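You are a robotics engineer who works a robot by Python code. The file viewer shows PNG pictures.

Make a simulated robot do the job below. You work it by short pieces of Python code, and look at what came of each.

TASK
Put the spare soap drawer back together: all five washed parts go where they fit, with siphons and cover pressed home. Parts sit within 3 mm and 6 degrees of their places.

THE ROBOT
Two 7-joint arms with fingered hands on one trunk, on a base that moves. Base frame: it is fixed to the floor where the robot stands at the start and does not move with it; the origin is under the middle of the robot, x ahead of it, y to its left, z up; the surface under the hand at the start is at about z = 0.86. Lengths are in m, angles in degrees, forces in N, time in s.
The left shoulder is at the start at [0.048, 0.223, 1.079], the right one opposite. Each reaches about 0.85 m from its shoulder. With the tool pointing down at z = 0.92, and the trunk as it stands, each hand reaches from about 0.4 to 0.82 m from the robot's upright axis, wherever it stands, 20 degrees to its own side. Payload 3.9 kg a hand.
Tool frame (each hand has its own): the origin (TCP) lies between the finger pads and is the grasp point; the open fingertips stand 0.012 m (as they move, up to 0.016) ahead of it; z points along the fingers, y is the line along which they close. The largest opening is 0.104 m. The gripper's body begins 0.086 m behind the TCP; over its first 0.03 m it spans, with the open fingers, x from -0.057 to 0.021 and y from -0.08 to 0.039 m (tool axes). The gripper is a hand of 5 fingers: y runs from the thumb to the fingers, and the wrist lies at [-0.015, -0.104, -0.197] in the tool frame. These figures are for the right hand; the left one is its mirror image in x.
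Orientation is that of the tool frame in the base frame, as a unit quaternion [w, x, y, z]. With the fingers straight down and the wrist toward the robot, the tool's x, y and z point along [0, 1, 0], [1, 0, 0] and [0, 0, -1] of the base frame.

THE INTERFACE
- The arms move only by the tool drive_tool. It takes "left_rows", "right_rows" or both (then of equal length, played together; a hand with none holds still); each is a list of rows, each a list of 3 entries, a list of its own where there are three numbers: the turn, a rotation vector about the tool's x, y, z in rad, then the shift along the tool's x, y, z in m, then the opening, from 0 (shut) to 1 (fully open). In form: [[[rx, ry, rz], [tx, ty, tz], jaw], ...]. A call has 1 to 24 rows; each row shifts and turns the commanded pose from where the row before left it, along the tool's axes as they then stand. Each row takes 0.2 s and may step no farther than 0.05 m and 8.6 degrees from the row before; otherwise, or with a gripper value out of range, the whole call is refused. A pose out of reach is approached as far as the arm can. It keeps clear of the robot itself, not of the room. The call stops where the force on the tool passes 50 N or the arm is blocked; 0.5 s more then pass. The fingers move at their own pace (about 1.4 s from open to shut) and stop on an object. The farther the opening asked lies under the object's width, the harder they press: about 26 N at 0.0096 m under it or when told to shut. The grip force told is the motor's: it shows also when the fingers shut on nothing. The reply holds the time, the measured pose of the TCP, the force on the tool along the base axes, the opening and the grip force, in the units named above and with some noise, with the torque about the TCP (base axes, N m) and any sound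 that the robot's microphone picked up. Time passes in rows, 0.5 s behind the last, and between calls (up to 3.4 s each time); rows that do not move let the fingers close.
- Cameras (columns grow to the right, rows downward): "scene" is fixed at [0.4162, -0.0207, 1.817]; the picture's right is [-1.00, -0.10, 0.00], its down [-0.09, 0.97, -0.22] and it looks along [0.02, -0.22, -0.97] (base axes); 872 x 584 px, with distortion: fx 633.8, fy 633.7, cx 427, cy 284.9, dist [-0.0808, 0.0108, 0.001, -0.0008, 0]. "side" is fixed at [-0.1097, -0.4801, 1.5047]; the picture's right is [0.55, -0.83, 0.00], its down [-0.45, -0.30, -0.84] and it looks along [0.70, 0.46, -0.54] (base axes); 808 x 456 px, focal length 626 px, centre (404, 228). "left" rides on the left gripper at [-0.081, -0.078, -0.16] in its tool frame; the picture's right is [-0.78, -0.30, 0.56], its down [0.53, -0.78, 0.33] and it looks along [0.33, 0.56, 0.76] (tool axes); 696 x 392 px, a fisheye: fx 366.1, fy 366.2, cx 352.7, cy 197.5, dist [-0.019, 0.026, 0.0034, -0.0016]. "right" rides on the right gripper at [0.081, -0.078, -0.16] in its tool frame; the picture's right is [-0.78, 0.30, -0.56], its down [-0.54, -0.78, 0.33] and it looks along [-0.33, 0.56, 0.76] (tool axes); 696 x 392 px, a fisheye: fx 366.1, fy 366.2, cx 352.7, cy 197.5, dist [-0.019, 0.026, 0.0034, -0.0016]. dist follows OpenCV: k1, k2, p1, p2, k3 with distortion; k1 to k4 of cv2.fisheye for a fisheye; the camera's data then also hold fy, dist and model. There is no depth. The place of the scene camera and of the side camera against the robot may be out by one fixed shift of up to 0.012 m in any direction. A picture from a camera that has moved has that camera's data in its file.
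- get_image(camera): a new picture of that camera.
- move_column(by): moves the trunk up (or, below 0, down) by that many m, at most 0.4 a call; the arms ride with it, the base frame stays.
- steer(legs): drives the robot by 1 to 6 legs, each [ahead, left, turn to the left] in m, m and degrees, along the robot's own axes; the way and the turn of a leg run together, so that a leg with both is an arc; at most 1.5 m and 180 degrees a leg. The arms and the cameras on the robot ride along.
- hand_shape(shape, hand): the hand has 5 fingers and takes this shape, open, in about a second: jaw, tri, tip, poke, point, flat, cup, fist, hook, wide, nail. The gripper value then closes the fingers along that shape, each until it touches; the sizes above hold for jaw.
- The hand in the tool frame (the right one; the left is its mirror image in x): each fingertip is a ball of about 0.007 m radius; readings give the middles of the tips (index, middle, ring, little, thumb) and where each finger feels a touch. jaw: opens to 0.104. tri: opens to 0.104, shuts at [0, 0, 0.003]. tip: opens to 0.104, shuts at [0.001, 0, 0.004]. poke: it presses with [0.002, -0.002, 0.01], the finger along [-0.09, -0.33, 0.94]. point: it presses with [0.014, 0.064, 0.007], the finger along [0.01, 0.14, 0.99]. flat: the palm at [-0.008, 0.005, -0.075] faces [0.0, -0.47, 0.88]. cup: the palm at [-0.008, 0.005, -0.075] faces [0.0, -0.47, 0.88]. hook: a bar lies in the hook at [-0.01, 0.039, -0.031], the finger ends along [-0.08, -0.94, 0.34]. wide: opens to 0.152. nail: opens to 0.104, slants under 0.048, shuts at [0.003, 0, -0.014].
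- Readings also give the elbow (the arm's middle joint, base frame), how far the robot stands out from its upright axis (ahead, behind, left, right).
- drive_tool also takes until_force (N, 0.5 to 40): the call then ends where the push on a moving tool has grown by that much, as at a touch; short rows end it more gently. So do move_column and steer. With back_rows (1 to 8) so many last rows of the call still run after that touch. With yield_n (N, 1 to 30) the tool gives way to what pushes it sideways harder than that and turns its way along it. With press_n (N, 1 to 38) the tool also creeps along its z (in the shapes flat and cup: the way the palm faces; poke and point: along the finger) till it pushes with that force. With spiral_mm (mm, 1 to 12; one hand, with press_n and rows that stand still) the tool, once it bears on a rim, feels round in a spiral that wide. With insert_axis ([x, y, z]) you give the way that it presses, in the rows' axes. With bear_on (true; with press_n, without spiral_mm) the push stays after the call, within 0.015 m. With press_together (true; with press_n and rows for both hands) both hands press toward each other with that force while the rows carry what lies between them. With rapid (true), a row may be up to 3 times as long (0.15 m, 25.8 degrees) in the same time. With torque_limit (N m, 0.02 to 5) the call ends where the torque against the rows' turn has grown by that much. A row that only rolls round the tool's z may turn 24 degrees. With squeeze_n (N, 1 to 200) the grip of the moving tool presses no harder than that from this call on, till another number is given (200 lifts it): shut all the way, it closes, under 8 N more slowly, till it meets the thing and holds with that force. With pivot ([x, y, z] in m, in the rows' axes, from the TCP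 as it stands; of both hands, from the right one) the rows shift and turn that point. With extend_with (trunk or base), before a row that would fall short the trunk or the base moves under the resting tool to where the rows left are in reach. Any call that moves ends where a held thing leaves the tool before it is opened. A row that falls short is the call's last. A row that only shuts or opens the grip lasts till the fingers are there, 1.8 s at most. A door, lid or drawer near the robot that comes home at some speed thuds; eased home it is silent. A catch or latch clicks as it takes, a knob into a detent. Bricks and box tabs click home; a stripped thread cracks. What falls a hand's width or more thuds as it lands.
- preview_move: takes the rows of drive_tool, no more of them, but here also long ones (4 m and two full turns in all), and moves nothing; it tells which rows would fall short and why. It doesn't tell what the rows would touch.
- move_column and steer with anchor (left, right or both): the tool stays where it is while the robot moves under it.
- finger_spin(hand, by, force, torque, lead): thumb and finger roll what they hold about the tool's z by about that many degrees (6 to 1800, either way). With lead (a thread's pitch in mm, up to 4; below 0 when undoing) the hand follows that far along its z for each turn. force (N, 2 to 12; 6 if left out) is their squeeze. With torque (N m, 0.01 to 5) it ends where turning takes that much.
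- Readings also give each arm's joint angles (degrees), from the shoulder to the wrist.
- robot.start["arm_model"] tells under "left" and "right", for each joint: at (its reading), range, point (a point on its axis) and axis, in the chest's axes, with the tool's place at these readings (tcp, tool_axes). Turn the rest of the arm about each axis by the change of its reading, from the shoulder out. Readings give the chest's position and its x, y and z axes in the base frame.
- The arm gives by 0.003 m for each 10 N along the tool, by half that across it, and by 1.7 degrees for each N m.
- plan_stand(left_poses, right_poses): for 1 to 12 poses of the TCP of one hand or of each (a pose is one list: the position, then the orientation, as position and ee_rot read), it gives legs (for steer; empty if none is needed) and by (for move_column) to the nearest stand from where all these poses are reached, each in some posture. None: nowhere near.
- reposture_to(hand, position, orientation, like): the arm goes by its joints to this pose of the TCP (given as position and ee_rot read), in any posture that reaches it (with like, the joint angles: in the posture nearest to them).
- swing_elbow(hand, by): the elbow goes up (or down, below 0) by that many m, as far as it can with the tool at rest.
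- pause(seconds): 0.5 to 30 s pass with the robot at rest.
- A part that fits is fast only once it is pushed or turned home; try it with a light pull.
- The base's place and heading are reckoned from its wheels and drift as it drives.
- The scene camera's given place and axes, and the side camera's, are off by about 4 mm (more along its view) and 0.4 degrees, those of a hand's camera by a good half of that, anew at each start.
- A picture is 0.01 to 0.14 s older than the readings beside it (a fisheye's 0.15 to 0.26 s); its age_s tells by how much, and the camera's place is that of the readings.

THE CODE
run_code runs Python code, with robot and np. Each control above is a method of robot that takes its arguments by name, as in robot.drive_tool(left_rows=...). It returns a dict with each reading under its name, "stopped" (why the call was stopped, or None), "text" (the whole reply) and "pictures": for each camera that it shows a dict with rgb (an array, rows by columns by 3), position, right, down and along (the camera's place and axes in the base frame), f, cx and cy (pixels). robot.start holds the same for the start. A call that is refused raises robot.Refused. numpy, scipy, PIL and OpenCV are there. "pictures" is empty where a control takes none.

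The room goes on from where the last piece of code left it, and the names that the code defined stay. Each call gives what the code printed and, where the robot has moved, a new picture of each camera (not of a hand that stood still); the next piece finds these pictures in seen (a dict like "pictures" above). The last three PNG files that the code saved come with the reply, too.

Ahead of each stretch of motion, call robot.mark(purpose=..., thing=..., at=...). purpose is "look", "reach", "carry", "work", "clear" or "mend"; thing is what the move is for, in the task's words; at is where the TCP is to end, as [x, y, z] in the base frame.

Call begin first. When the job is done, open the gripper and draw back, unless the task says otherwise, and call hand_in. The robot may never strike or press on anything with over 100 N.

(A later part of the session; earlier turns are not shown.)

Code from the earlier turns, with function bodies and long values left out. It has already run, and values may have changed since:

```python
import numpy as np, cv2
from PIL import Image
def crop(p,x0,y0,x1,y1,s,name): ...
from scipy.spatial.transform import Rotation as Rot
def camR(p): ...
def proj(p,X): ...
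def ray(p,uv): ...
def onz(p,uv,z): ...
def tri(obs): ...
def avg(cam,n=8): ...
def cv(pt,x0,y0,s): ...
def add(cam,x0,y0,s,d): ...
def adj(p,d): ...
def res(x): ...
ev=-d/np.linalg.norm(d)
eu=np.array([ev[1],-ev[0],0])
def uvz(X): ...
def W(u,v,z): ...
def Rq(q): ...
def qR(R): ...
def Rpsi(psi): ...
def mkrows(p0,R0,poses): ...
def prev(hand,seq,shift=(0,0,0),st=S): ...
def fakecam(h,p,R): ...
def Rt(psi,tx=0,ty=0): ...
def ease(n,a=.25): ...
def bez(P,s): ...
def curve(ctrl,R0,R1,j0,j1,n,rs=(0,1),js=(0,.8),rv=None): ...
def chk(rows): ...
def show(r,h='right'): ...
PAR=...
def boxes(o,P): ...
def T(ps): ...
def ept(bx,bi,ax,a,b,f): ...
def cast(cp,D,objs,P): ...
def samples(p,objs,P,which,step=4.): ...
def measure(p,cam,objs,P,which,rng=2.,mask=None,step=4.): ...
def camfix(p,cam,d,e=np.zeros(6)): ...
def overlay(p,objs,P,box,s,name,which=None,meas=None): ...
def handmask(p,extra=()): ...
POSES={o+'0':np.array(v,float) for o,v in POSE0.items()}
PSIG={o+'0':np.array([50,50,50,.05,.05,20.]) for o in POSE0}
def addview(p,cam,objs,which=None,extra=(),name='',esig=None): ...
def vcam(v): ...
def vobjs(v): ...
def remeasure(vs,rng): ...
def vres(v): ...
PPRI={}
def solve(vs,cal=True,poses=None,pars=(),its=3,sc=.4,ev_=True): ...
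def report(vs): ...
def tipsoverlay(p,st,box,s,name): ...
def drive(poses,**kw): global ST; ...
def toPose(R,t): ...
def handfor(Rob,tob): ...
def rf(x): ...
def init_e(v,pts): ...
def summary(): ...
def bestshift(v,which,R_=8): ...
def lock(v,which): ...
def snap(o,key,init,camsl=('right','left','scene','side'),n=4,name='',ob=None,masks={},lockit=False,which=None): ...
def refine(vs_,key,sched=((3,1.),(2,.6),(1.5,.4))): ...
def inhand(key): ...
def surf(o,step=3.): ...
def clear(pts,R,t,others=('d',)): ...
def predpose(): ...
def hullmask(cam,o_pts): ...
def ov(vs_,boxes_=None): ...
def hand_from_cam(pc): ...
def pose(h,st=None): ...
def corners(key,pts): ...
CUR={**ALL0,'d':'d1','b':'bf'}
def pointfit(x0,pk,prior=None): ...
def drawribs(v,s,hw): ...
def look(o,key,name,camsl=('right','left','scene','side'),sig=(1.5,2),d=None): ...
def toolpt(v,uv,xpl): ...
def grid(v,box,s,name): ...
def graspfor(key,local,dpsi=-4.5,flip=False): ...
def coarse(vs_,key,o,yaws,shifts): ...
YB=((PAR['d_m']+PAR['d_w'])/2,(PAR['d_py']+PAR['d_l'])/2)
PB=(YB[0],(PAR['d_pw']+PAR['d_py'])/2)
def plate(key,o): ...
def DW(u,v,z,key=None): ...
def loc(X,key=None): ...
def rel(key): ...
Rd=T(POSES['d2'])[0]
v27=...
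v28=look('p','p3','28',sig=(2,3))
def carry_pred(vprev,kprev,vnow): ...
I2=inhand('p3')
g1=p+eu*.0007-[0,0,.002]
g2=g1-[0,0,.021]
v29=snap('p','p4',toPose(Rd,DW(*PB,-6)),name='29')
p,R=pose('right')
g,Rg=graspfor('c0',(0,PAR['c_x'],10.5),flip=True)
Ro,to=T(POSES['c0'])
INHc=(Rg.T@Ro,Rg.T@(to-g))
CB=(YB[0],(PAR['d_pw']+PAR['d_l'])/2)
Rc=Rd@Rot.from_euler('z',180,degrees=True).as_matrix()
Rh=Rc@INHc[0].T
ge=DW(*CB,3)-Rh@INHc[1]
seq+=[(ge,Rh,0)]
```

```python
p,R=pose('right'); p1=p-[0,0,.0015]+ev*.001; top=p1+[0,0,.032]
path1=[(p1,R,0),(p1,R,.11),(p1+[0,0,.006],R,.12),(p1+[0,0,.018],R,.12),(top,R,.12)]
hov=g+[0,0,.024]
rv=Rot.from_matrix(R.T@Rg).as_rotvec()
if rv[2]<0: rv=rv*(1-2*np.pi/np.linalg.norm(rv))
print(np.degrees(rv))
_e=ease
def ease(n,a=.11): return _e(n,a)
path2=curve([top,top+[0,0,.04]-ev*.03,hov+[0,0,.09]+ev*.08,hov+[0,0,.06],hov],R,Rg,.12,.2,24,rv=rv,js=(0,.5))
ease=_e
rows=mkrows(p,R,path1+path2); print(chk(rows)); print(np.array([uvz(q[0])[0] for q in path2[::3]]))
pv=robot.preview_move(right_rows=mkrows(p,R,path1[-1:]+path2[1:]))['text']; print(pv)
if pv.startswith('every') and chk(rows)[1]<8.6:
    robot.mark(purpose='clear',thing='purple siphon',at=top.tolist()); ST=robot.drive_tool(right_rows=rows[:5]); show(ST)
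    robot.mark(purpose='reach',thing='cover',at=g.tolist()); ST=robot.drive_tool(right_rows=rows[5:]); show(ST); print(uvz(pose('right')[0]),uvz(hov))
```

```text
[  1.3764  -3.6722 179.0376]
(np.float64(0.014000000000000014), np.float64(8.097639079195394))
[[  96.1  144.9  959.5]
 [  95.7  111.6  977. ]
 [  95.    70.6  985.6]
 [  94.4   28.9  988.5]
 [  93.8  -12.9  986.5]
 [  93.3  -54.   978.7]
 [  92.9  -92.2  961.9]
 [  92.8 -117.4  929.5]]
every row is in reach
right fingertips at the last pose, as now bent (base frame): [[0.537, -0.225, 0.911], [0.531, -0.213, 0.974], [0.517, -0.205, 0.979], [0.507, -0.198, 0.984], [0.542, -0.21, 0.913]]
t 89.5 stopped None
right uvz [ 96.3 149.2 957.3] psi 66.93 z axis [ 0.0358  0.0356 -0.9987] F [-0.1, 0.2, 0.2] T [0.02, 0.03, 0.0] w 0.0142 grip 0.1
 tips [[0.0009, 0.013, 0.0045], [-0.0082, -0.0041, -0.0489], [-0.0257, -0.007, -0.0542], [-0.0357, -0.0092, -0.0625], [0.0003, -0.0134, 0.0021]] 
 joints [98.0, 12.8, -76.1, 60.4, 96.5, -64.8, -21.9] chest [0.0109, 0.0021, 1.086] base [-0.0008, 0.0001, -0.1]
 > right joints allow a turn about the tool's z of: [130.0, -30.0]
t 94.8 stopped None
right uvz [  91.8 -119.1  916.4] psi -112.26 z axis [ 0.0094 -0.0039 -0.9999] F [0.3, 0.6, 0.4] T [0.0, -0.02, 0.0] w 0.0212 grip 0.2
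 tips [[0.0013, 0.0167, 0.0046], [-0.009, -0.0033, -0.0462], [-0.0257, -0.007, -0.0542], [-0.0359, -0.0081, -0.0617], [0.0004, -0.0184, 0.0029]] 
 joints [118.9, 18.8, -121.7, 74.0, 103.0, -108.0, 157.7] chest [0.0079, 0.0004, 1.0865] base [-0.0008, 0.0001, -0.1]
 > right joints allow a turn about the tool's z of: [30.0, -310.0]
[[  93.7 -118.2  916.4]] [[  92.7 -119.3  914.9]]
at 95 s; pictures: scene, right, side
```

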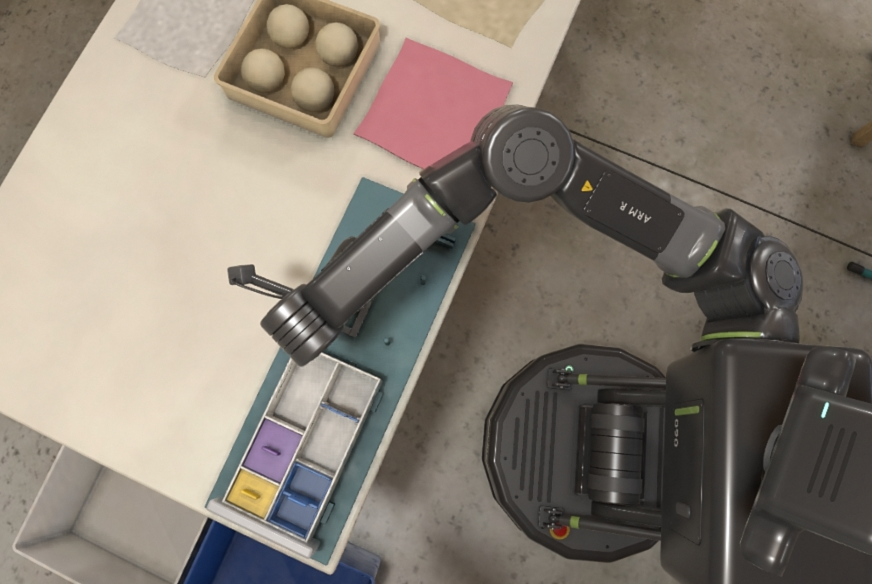

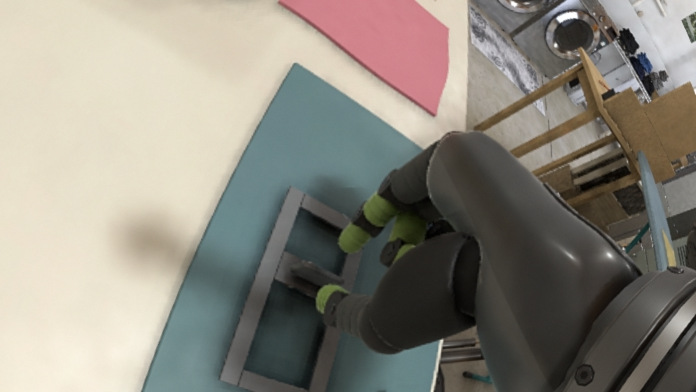

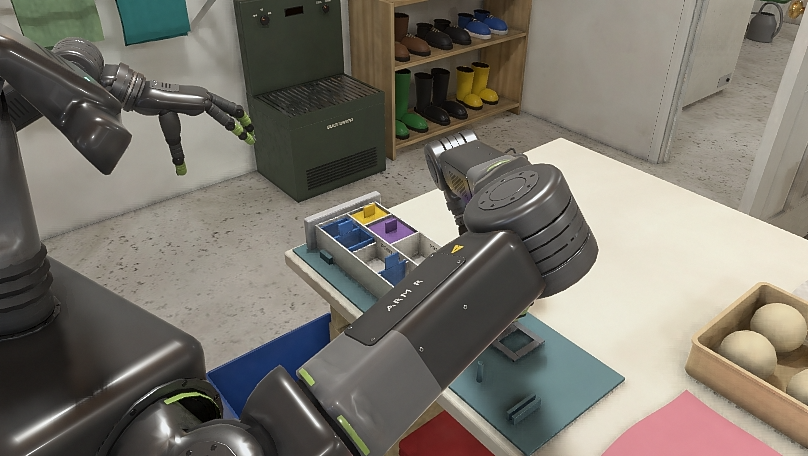

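```python
POSES['pf']=POSES['p4'].copy(); PSIG['pf']=np.array([3,3,3,3,3,3.]); CUR['p']='pf'
POSES['d3']=POSES['d2'].copy(); PSIG['d3']=np.array([2,2,.02,.01,.01,1.]); CUR['d']='d3'
B={c:avg(c,5) for c in ['scene','side','left','right']}
v30=[addview(B['right'],'right',CUR,which=['c'],name='r30'),addview(B['left'],'left',CUR,which=['d','v','b','y','p'],name='l30'),addview(B['scene'],'scene',CUR,which=['d','v','b','y','p'],name='sc30'),addview(B['side'],'side',CUR,which=['d','v','b','y','p'],name='si30')]
lock(v30[0],['c'])
for rng,sc in [(2.5,.8),(2,.6),(1.5,.4)]:
    remeasure(v30,rng); sd=solve(v30,cal=False,poses=['d3','yf','vf','pf','bf'],sc=sc)
report(v30); print(POSES['d2'],POSES['d3']); [rel(k) for k in ('yf','pf','vf','bf')]; ov(v30); Rd=T(POSES['d3'])[0]
p,R=hand_from_cam(v30[0]['p']); Ro,to=T(POSES['c0']); tabt=(to+Ro@np.array([0,PAR['c_x'],10.5])/1000-p-v30[0]['e'][:3]/1000)@R*1000; print('tab centre in tool',tabt)
```

```text
r30 shift -4 -1
r30 98 mad 0.37 [-1.45  0.53  0.19  0.05  0.11 -0.01]
l30 422 mad 0.21 [-0.01 -0.34  0.06 -0.05  0.   -0.03]
sc30 509 mad 0.08 [-0.  0.  0.  0.  0.  0.]
si30 286 mad 0.08 [ 0. -0. -0. -0. -0. -0.]
[  0.4364   0.5755 917.8303  -0.0155   0.0183  -0.2211] [  0.3896   0.7474 917.83    -0.0154   0.0184  -0.3976]
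yf in drawer frame [ 94.33 211.53  -6.37] rot [-0.31 -0.98 -0.58]
pf in drawer frame [ 94.23 148.72  -5.66] rot [ 0.33 -0.76 -0.09]
vf in drawer frame [31.43 64.01 -1.76] rot [ 0.42 -1.13 -0.62]
bf in drawer frame [ 31.14 192.44  -6.47] rot [ 0.25  1.4  90.73]
tab centre in tool [ 1.3095  0.3342 29.2464]
at 95 s; pictures: a.png
```

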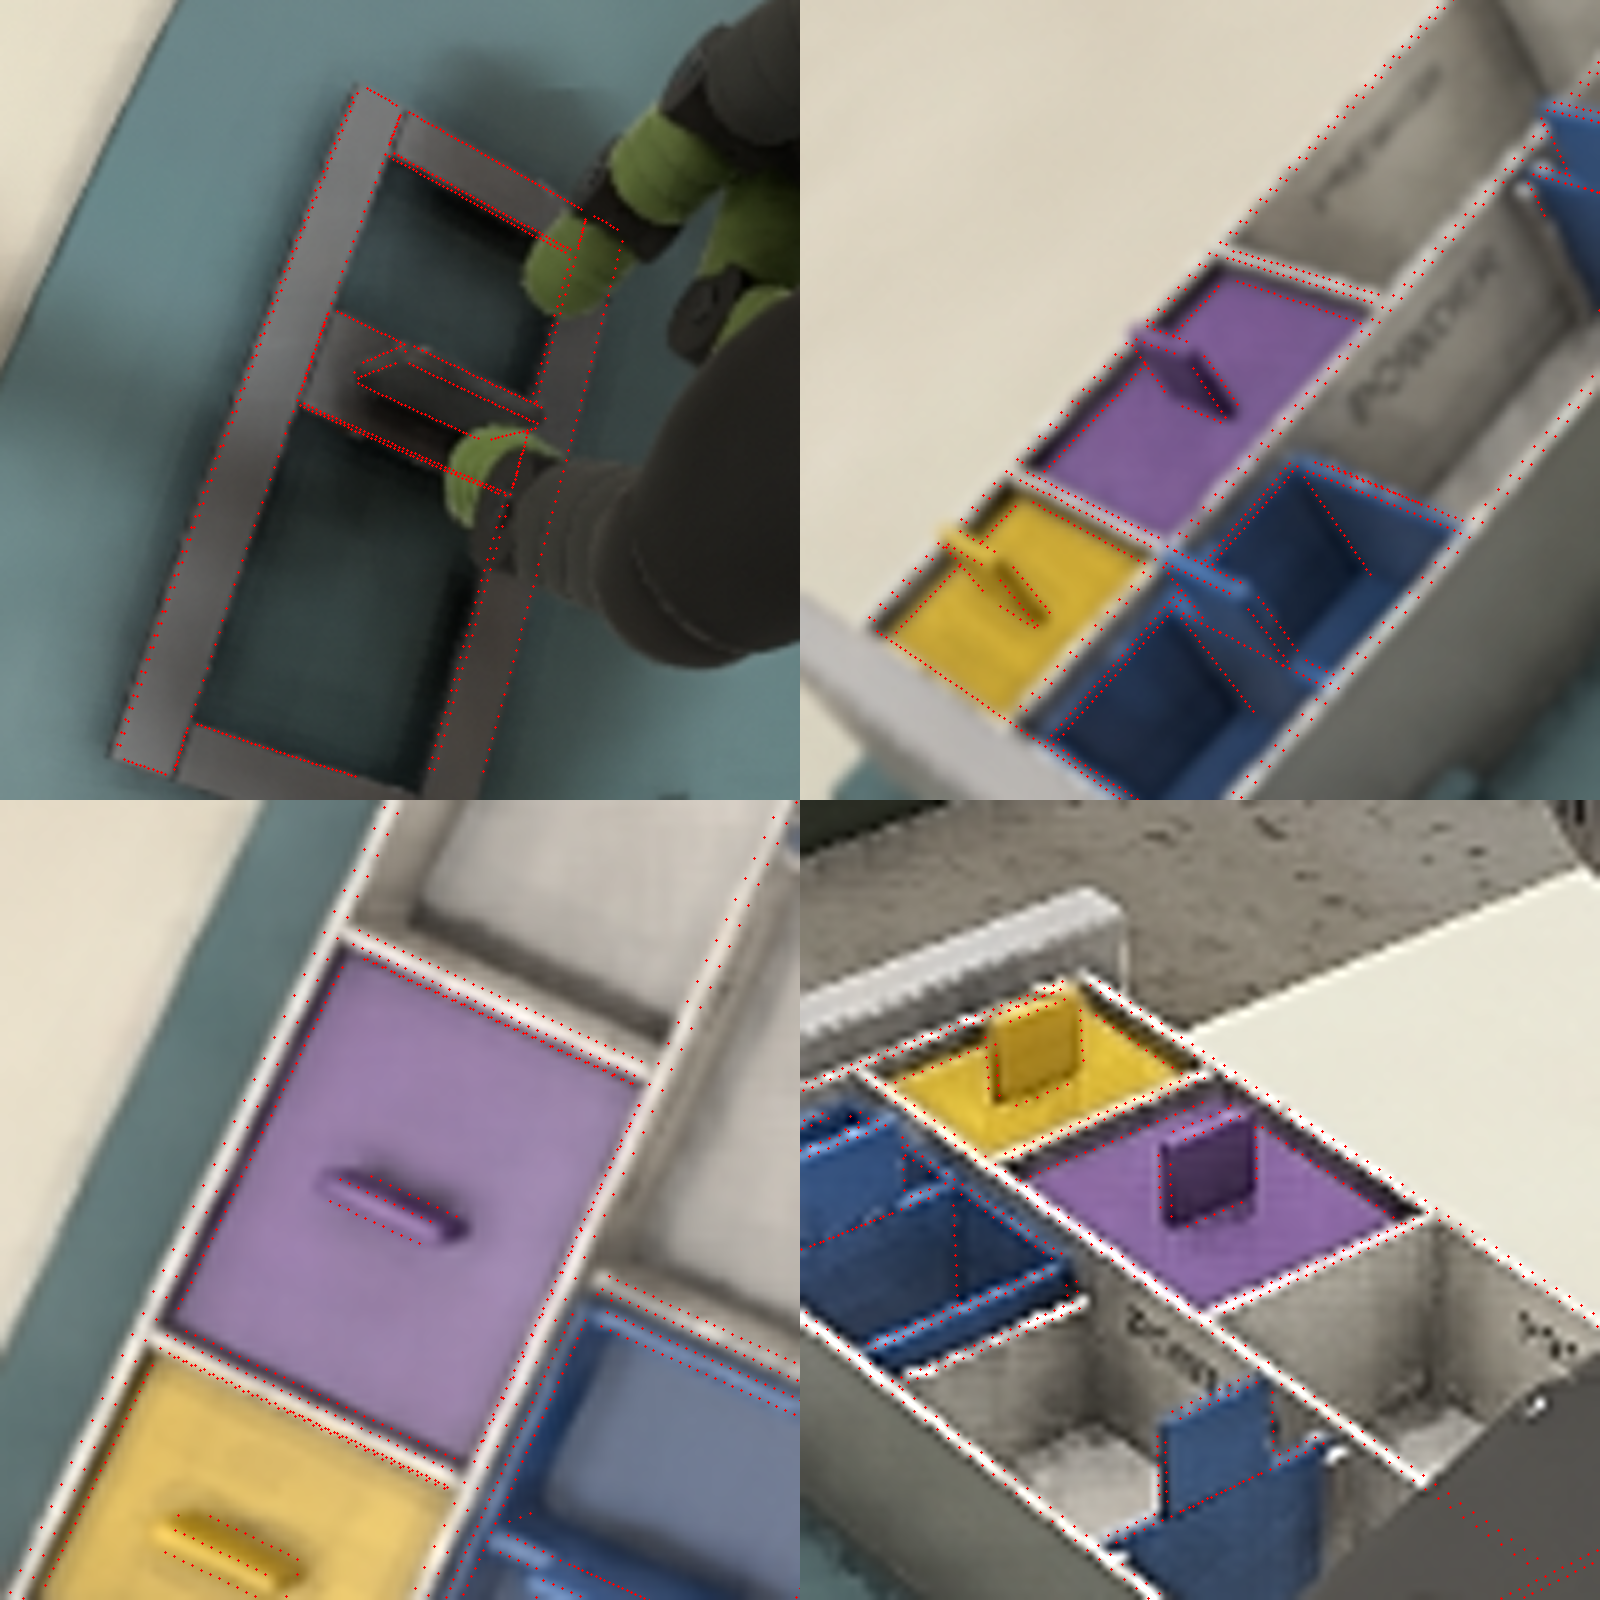

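```python
p,R=pose('right'); g=p+R@(tabt-[1,-.8,3.5])/1000; print(uvz(g))
robot.mark(purpose='reach',thing='cover',at=g.tolist())
drive(curve([p,np.r_[g[:2],g[2]+.015],g],R,R,.2,.17,4)+[(g,R,.17),(g,R,0)],squeeze_n=6); INH=inhand('c0'); print(INH[1]*1000)
if ST.get('right_touch') and ST['right_touch'][0] and ST['right_touch'][4]:
    p,R=pose('right')
    robot.mark(purpose='carry',thing='cover',at=DW(CB[0],PAR['d_py'],16).tolist())
    drive([(p+[0,0,z],R,0) for z in (.003,.009,.018,.03,.044)])
    B={c:avg(c,5) for c in ['scene','side','left','right']}
    crop(B['right'],200,150,420,392,6,'a.png'); crop(B['left'],500,0,660,110,9,'b.png'); crop(B['side'],430,270,570,380,10,'c.png')
```

```text
[[  94.2 -119.4  890.7]]
t 97.3 stopped None
right uvz [  96.1 -120.7  888.6] psi -112.15 z axis [ 0.0094 -0.0039 -0.9999] F [0.2, -1.0, 0.4] T [-0.03, 0.0, 0.03] w 0.0017 grip 5.9
 tips [[0.0024, 0.0071, 0.0039], [-0.0094, -0.0041, -0.0487], [-0.0251, -0.0065, -0.0572], [-0.0356, -0.0077, -0.063], [0.0002, -0.0075, 0.0025]] 
 joints [116.2, 19.0, -122.1, 74.4, 101.5, -105.9, 158.8] chest [0.0079, 0.0004, 1.0865] base [-0.0008, 0.0001, -0.1]
 > left_mean force: [-0.11, -0.02, -0.15]
 > right_mean force: [-0.01, -0.02, 0.02]
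 > right_touch: [[0.0024, 0.0016, 0.0034], -, -, -, [0.0012, -0.0021, 0.0032]]
 > right joints allow a turn about the tool's z of: [30.0, -310.0]
[ -0.8656 -12.7767  14.1398]
t 98.9 stopped None
right uvz [  94.  -120.   934.1] psi -112.15 z axis [ 0.0098 -0.0019 -0.9999] F [-0.1, 0.7, 0.4] T [0.0, 0.02, 0.03] w 0.0013 grip 5.7
 tips [[0.0024, 0.0071, 0.0039], [-0.0093, -0.0014, -0.0576], [-0.0252, -0.0041, -0.0656], [-0.0373, -0.005, -0.0707], [0.0002, -0.0075, 0.0025]] 
 joints [120.3, 19.1, -121.0, 73.9, 103.4, -109.6, 156.8] chest [0.0074, 0.0026, 1.0887] base [-0.0008, 0.0001, -0.1]
 > right_touch: [[0.001, 0.0018, 0.0044], -, -, -, [0.0008, -0.0023, 0.003]]
 > right joints allow a turn about the tool's z of: [30.0, -310.0]
at 99 s; pictures: scene, right, side, a.png, b.png, c.png
```

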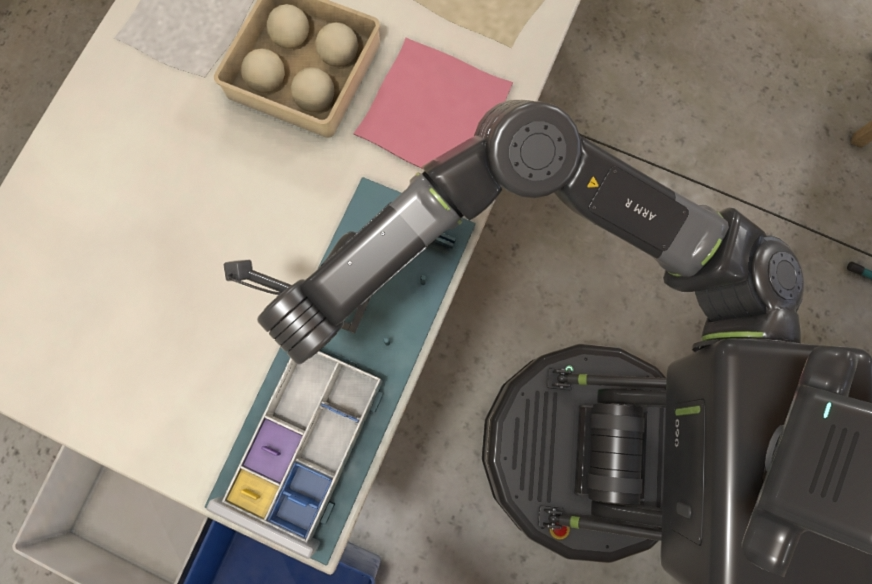

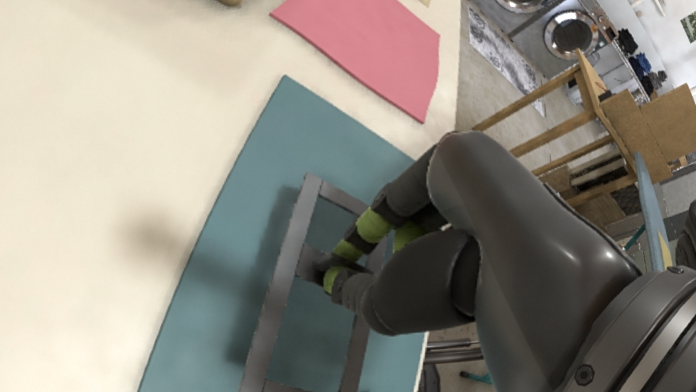

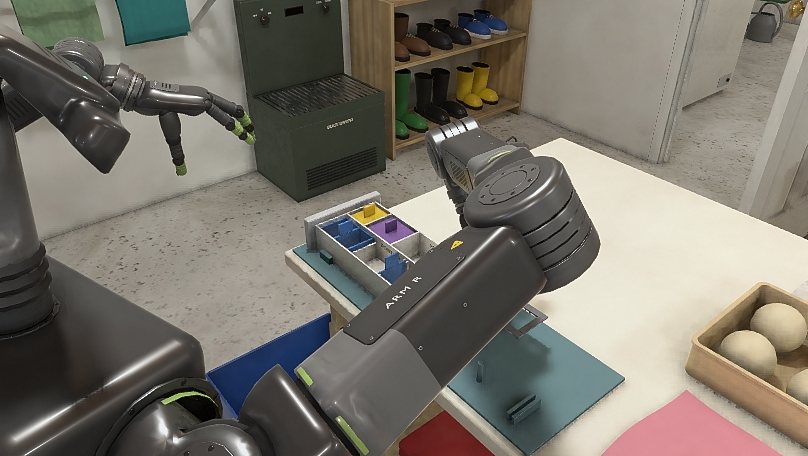

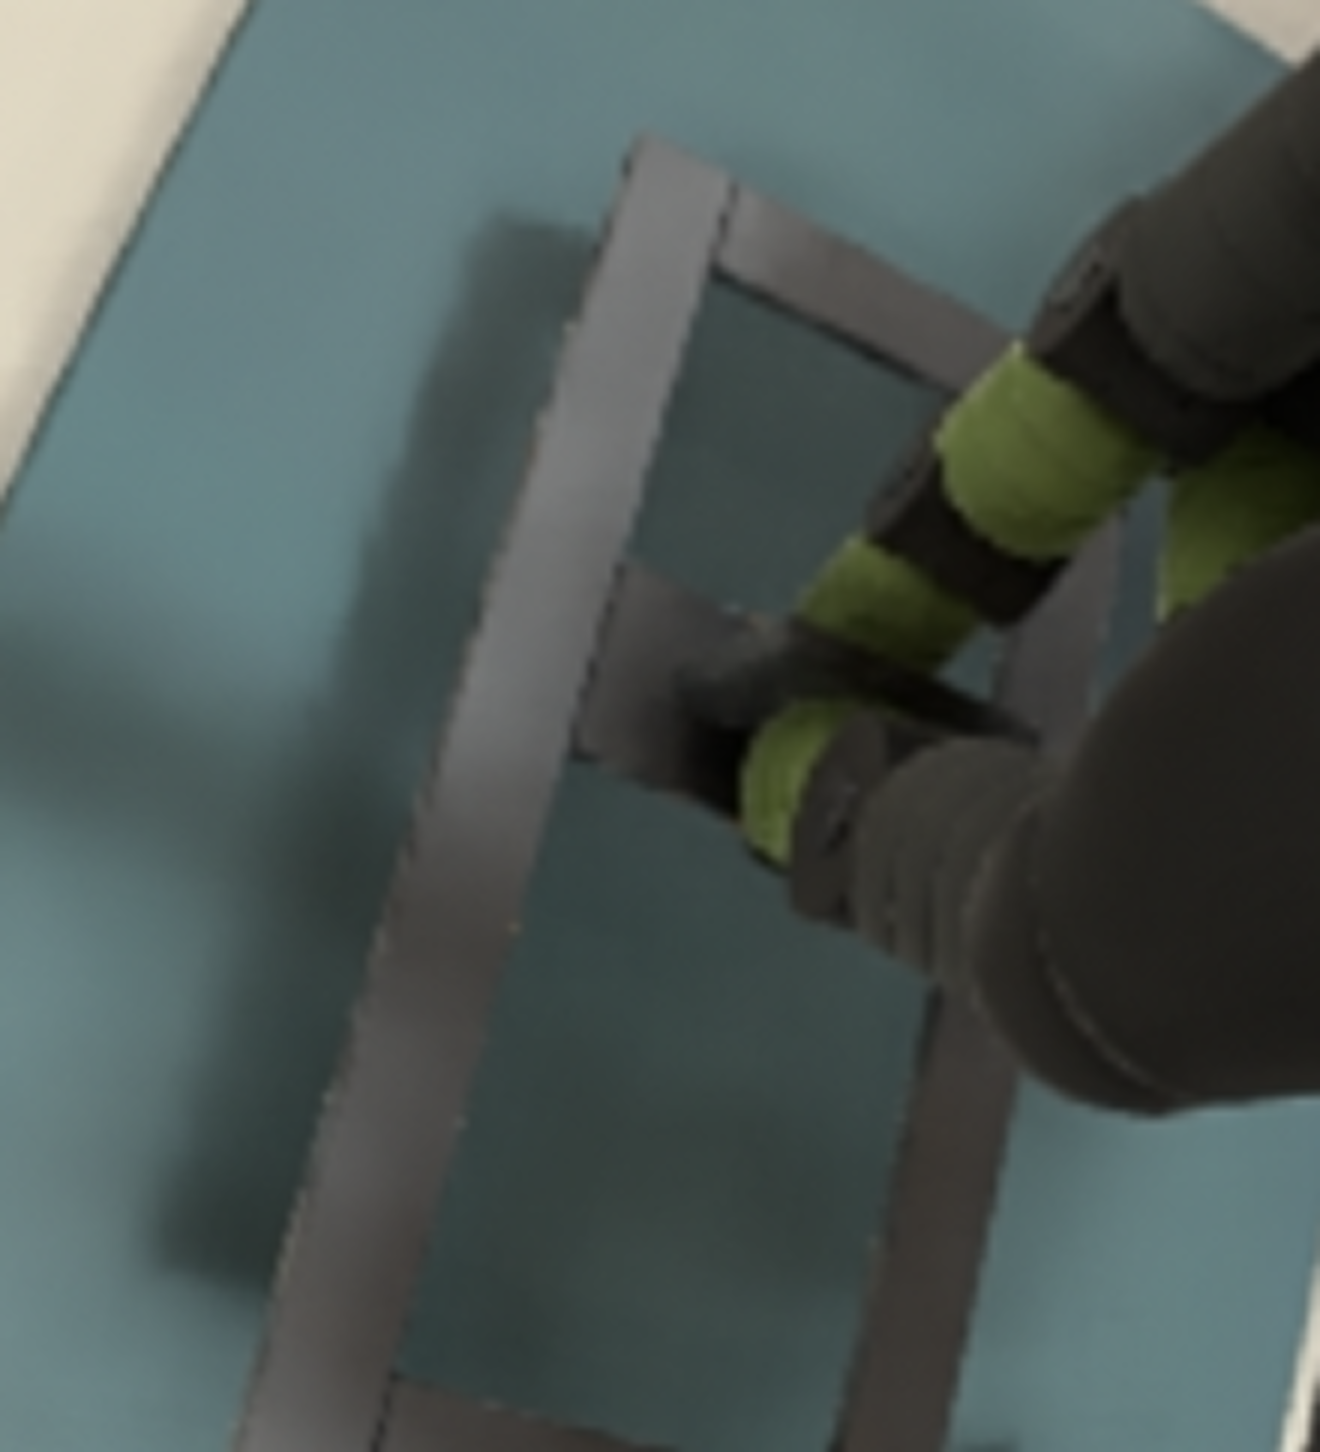

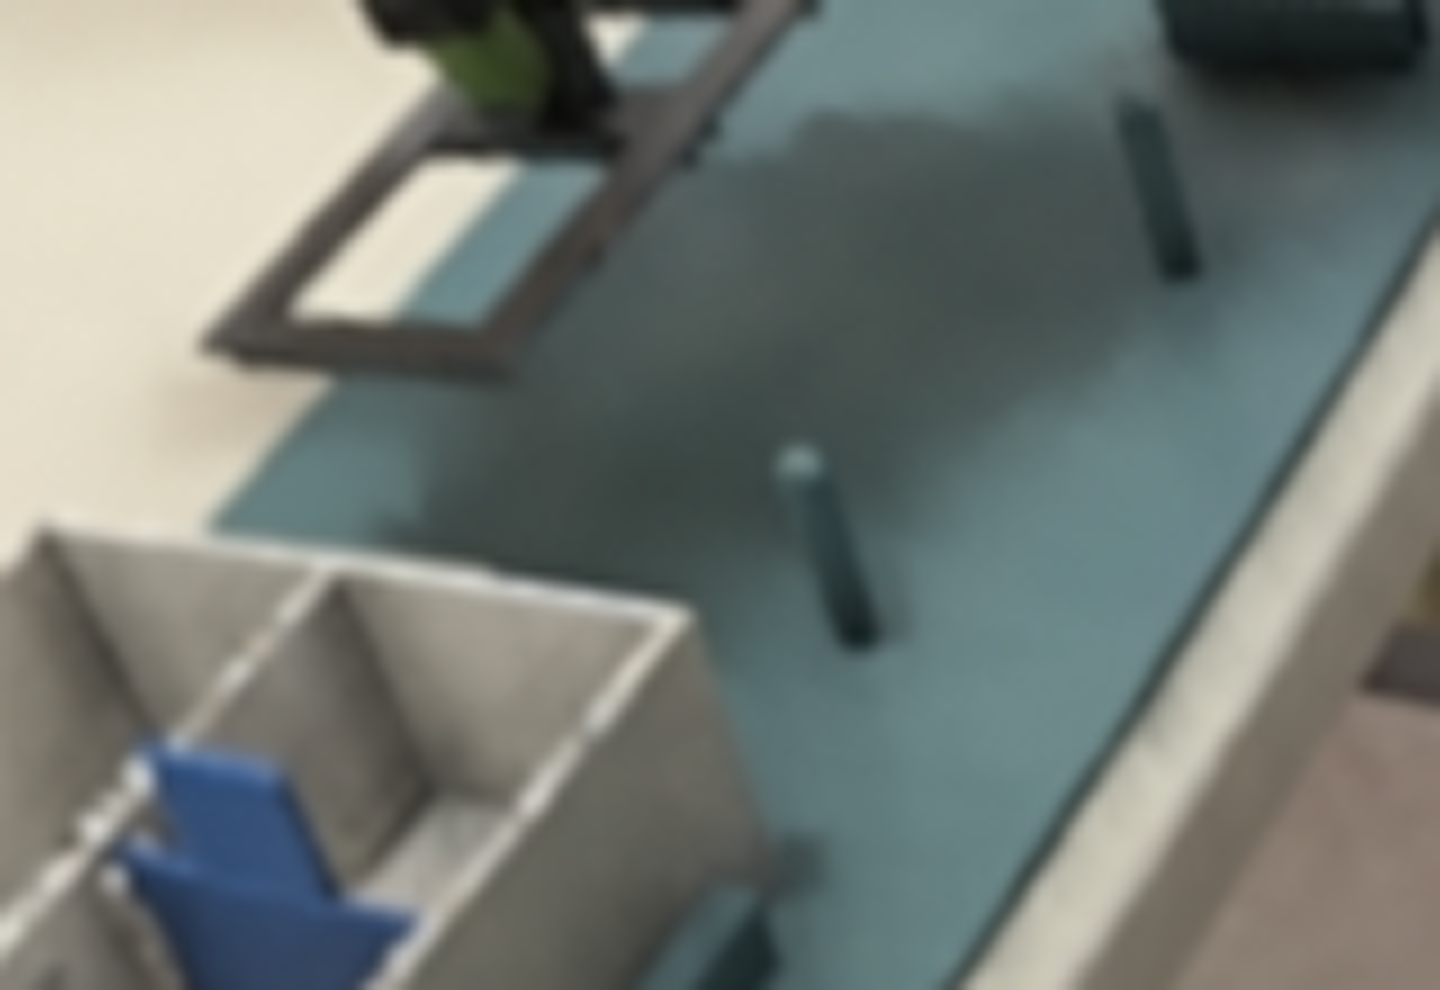

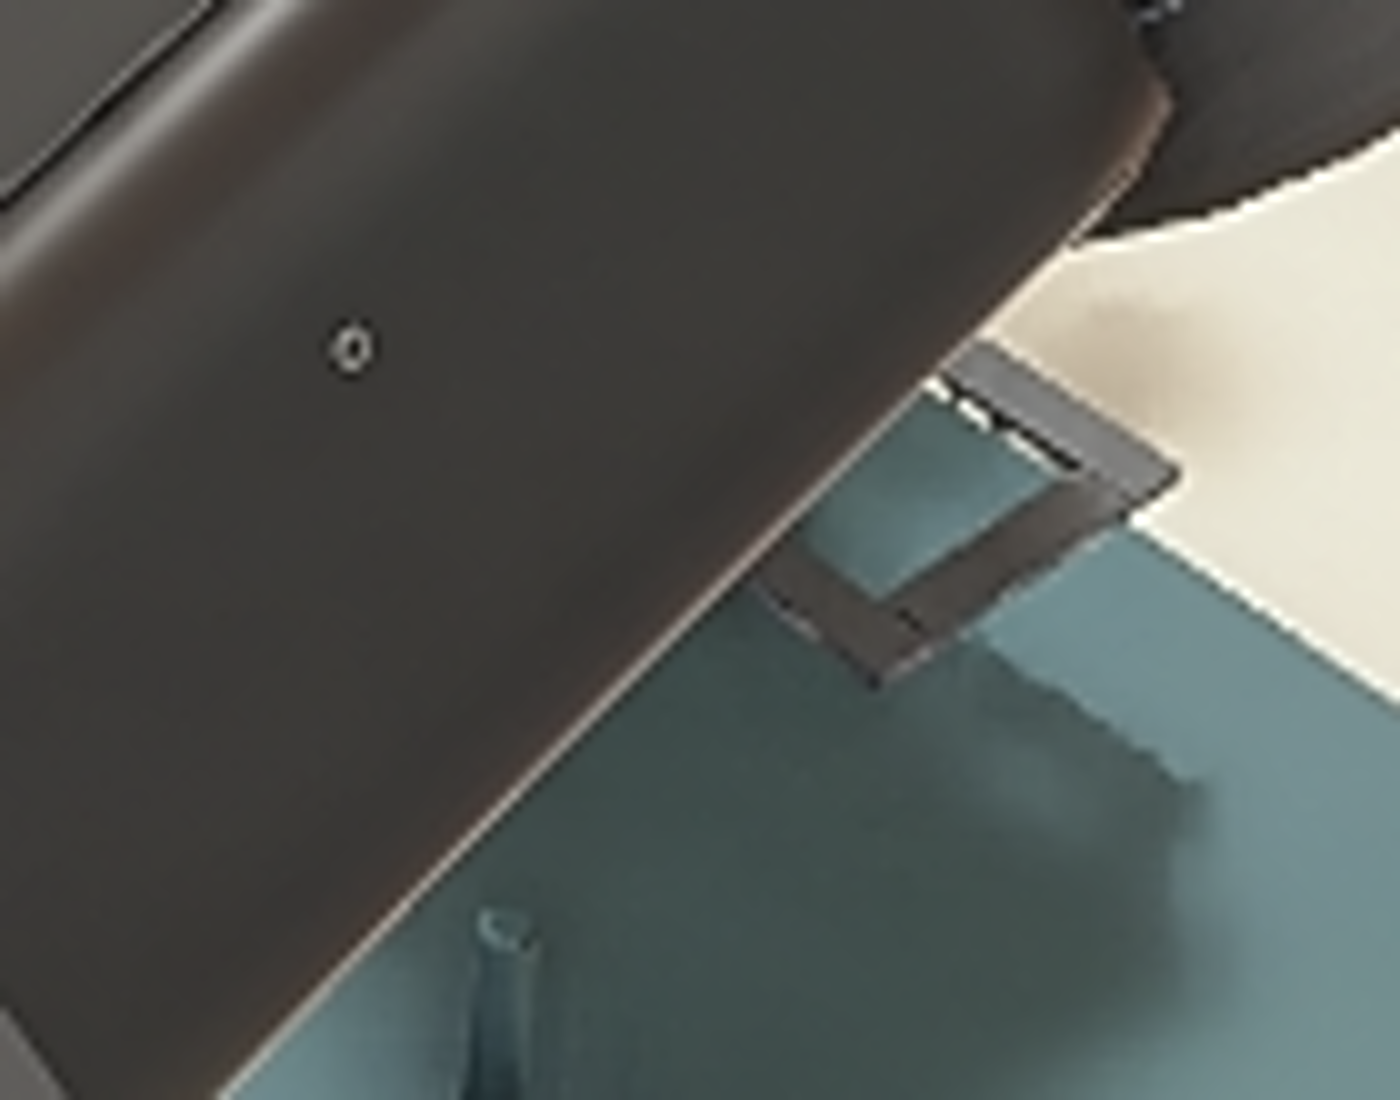

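```python
import inspect
for c in B: Image.fromarray(B[c]['rgb']).save('B_%s.png'%c)
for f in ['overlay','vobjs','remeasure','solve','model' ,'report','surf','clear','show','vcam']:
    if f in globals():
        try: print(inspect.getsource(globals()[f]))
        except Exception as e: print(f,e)
print({k:v for k,v in PAR.items() if k.startswith('c')} if isinstance(PAR,dict) else PAR)
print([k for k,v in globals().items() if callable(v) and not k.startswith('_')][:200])
```

```text
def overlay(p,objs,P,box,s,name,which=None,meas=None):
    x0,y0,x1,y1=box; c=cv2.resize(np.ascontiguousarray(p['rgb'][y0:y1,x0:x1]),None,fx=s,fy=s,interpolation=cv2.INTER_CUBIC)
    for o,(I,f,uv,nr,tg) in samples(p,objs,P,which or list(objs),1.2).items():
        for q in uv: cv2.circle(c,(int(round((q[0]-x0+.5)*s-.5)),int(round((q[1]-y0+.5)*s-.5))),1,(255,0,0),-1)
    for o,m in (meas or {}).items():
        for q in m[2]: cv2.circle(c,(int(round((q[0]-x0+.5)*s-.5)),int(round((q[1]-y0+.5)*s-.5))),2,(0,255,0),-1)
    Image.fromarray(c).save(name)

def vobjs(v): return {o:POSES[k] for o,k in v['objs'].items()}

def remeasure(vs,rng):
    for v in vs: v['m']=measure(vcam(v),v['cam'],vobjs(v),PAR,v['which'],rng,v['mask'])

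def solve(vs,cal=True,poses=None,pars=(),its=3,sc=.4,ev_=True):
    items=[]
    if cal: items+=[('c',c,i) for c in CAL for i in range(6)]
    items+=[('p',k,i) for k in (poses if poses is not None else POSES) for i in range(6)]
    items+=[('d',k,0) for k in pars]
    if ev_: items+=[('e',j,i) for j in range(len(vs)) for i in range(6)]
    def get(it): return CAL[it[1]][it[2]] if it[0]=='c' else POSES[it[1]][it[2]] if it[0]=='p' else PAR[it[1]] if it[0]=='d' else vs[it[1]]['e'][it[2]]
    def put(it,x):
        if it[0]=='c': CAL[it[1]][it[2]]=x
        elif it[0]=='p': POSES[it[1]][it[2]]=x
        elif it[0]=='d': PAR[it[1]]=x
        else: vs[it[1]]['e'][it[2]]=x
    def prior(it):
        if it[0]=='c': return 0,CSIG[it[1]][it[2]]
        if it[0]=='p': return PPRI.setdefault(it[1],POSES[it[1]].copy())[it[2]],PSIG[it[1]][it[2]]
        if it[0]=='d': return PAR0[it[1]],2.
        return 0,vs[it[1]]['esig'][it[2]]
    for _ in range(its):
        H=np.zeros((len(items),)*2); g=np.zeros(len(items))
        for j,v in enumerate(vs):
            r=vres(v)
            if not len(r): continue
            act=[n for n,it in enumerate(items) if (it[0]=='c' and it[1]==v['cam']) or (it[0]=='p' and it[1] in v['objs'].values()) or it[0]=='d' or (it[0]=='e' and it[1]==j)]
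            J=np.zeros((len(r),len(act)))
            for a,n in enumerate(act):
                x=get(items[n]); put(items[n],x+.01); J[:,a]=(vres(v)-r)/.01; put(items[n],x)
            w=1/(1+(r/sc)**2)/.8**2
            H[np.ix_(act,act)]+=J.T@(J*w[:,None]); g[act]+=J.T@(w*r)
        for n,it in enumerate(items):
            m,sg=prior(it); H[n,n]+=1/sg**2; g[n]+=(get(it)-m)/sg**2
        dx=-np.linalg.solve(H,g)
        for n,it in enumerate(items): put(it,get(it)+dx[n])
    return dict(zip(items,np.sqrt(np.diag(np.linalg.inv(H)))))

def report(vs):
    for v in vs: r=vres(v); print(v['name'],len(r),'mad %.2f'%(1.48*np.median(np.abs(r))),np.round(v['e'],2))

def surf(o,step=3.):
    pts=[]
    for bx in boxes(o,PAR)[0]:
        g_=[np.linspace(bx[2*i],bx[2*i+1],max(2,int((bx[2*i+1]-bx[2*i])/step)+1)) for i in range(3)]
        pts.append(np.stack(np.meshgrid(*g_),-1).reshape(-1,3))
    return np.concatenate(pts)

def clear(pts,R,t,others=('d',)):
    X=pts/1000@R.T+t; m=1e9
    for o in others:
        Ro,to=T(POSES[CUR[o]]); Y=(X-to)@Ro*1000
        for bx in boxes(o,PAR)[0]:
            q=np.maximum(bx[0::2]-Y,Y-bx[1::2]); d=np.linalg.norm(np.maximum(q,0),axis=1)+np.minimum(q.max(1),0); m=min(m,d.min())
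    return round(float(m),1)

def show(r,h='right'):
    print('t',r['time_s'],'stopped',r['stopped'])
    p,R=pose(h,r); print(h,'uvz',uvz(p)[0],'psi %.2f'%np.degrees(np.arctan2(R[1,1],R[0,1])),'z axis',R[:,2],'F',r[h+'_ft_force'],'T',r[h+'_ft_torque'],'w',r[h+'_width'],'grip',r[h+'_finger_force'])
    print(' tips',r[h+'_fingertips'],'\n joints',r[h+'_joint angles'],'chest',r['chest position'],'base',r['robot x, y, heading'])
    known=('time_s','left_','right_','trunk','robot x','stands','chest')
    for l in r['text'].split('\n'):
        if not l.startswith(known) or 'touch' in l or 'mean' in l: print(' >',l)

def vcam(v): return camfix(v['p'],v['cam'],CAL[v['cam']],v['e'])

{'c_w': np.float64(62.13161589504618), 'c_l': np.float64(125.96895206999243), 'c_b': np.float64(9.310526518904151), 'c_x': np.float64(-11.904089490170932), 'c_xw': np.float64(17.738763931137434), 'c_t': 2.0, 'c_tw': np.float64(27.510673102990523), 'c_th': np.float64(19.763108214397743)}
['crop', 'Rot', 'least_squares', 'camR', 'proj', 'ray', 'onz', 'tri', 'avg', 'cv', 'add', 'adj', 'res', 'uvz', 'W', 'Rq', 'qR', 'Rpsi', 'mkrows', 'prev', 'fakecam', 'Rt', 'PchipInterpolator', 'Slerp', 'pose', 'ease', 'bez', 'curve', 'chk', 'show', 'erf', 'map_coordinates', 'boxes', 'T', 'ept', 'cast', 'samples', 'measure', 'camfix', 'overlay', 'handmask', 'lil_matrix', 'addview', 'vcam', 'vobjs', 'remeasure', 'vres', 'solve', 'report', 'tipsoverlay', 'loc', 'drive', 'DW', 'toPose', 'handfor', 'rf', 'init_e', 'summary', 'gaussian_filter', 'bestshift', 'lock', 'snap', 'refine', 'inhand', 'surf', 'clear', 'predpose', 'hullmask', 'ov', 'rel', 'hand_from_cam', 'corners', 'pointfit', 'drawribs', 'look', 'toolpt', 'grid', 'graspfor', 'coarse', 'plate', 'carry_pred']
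at 99 s; pictures: B_side.png, B_left.png, B_right.png
```

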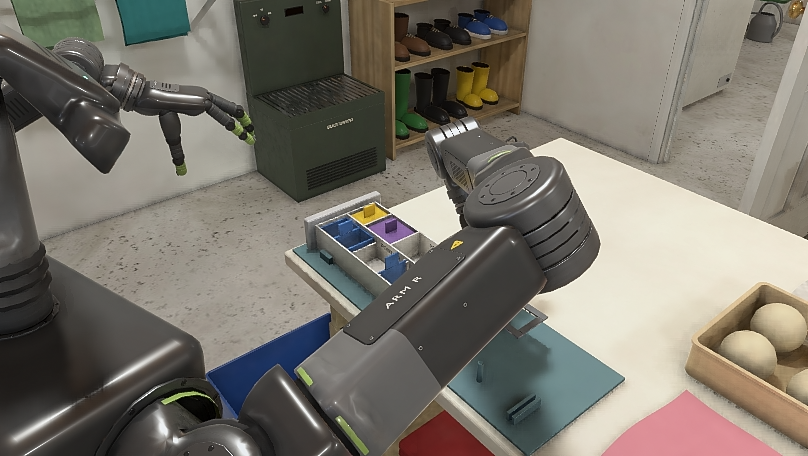

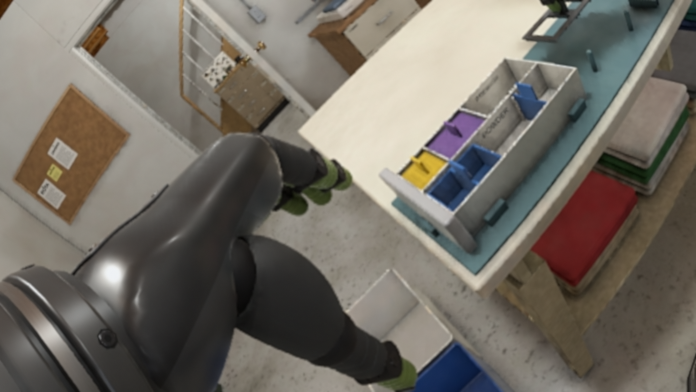

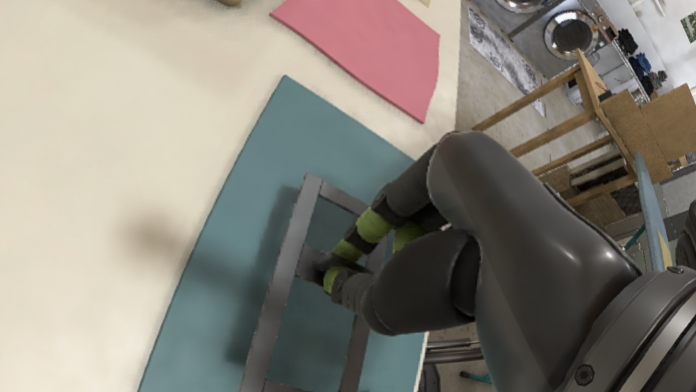

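```python
POSES['c1']=predpose(); print(POSES['c1'],POSES['c0'])
objs={**CUR,'c':'c1'}
vC=[addview(B[c],c,objs,which=['c'],name=c[:2]+'c1') for c in ('right','left','scene','side')]
for v in vC: v['mask']=None
overlay(vcam(vC[0]),vobjs(vC[0]),PAR,(200,150,440,392),4,'a.png',which=['c'])
overlay(vcam(vC[1]),vobjs(vC[1]),PAR,(490,0,640,80),7,'b.png',which=['c'])
q=proj(vcam(vC[2]),T(POSES['c1'])[1])[0]; print(q)
x0,y0=int(q[0]-70),int(q[1]-70)
overlay(vcam(vC[2]),vobjs(vC[2]),PAR,(x0,y0,x0+140,y0+140),6,'c.png',which=['c'])
```

```text
[  93.1169 -107.4333  920.9764   -0.0393   -0.0175   -0.1827] [  93.8347 -106.6909  876.8731   -0.0094    0.0009   -0.1163]
[350.853  283.5362]
at 99 s; pictures: a.png, b.png, c.png
```

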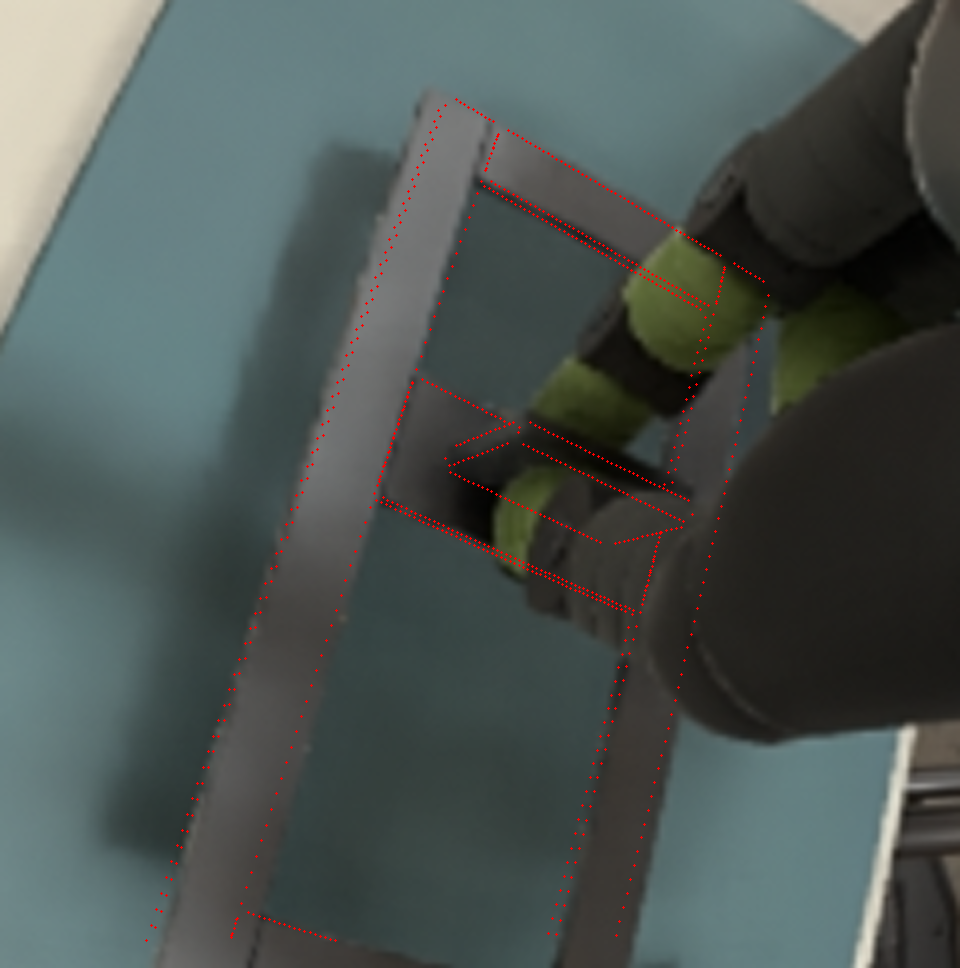

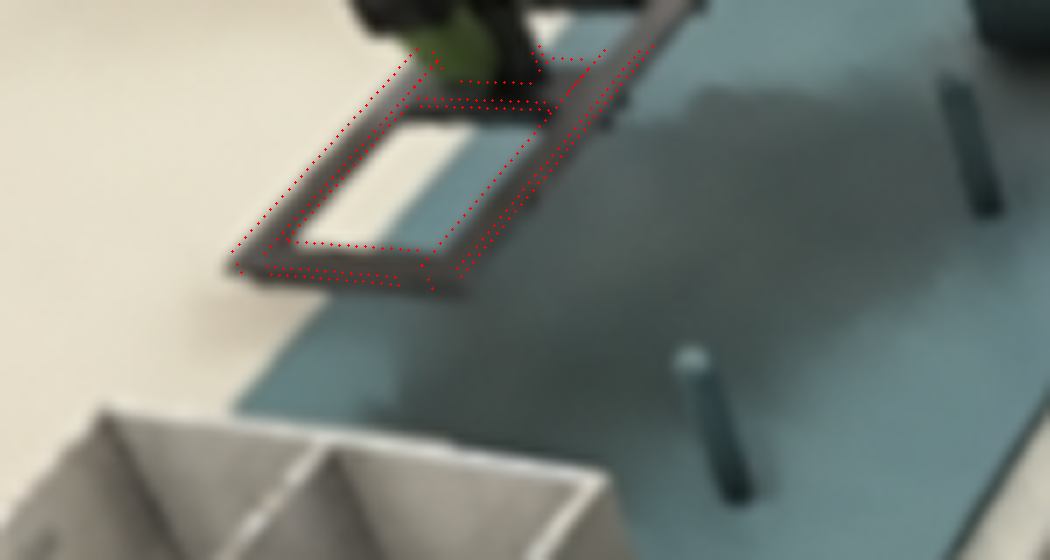

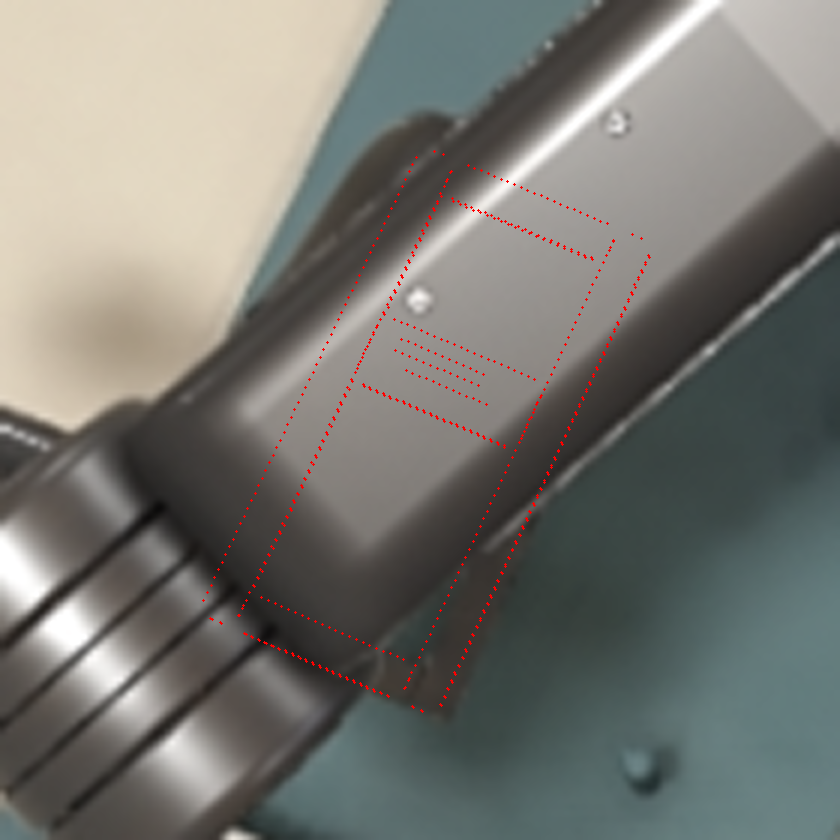

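```python
w=PAR['c_w']/2;l=PAR['c_l']/2;bb=PAR['c_b'];x=PAR['c_x'];xw=PAR['c_xw']/2
cR=vcam(vC[0])
pk=[(cR,cv((432,90),200,150,4),(w,-l,0)),(cR,cv((484,177),200,150,4),(w-bb,-l+bb,0)),(cR,cv((417,372),200,150,4),(w-bb,x-xw,0)),(cR,cv((381,494),200,150,4),(w-bb,x+xw,0)),(cR,cv((262,921),200,150,4),(w-bb,l-bb,0))]
p,R=pose('right'); Ro,to=T(POSES['c1']); Xl=(p-to)@Ro*1000; print(Xl)
POSES['c1']=pointfit(POSES['c1'],pk,prior=(Xl,p,[1.5,1,1]))
HP=[(322,290),(324,268),(332,250),(352,220),(380,185),(428,160),(440,132),(480,130),(696,270),(696,392),(545,392),(475,322),(385,338),(362,316),(332,305)]
m=np.zeros(B['right']['rgb'].shape[:2],np.uint8); cv2.fillPoly(m,[np.array(HP,np.int32)],1); HM=cv2.dilate(m,np.ones((7,7),np.uint8))>0
vC[0]['mask']=HM
PSIG['c1']=np.array([1.5,1.5,1.,3,3,3]); PPRI.pop('c1',None)
refine(vC[:1],'c1',((2.5,.8),(1.5,.5),(1.5,.4)))
overlay(vcam(vC[0]),vobjs(vC[0]),PAR,(200,150,440,392),4,'a.png',which=['c'],meas=vC[0]['m'])
overlay(vcam(vC[1]),vobjs(vC[1]),PAR,(490,0,640,80),7,'b.png',which=['c'])
q=proj(vcam(vC[3]),T(POSES['c1'])[1])[0]; print(q)
x0,y0=int(q[0]-70),int(q[1]-70)
overlay(vcam(vC[3]),vobjs(vC[3]),PAR,(x0,y0,x0+140,y0+140),6,'c.png',which=['c'])
```

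```text
[ -0.299  -12.8648  14.0832]
[  92.78 -107.73  922.94    1.41    0.07    1.56] [ 3.6  1.2 -3.7 -1.9 -0.4  1.1  0.   0.3  0.3 -0.6 -0.   0.6 -1.6]
ric1 109 mad 0.34 [-0.04 -0.   -0.02  0.    0.   -0.  ]
c1 [  93.3  -107.52  923.08    0.7    -0.38    1.95] sd [0.56 0.56 0.8  0.5  0.69 0.25]
[499.5086 301.5077]
at 99 s; pictures: a.png, b.png, c.png
```

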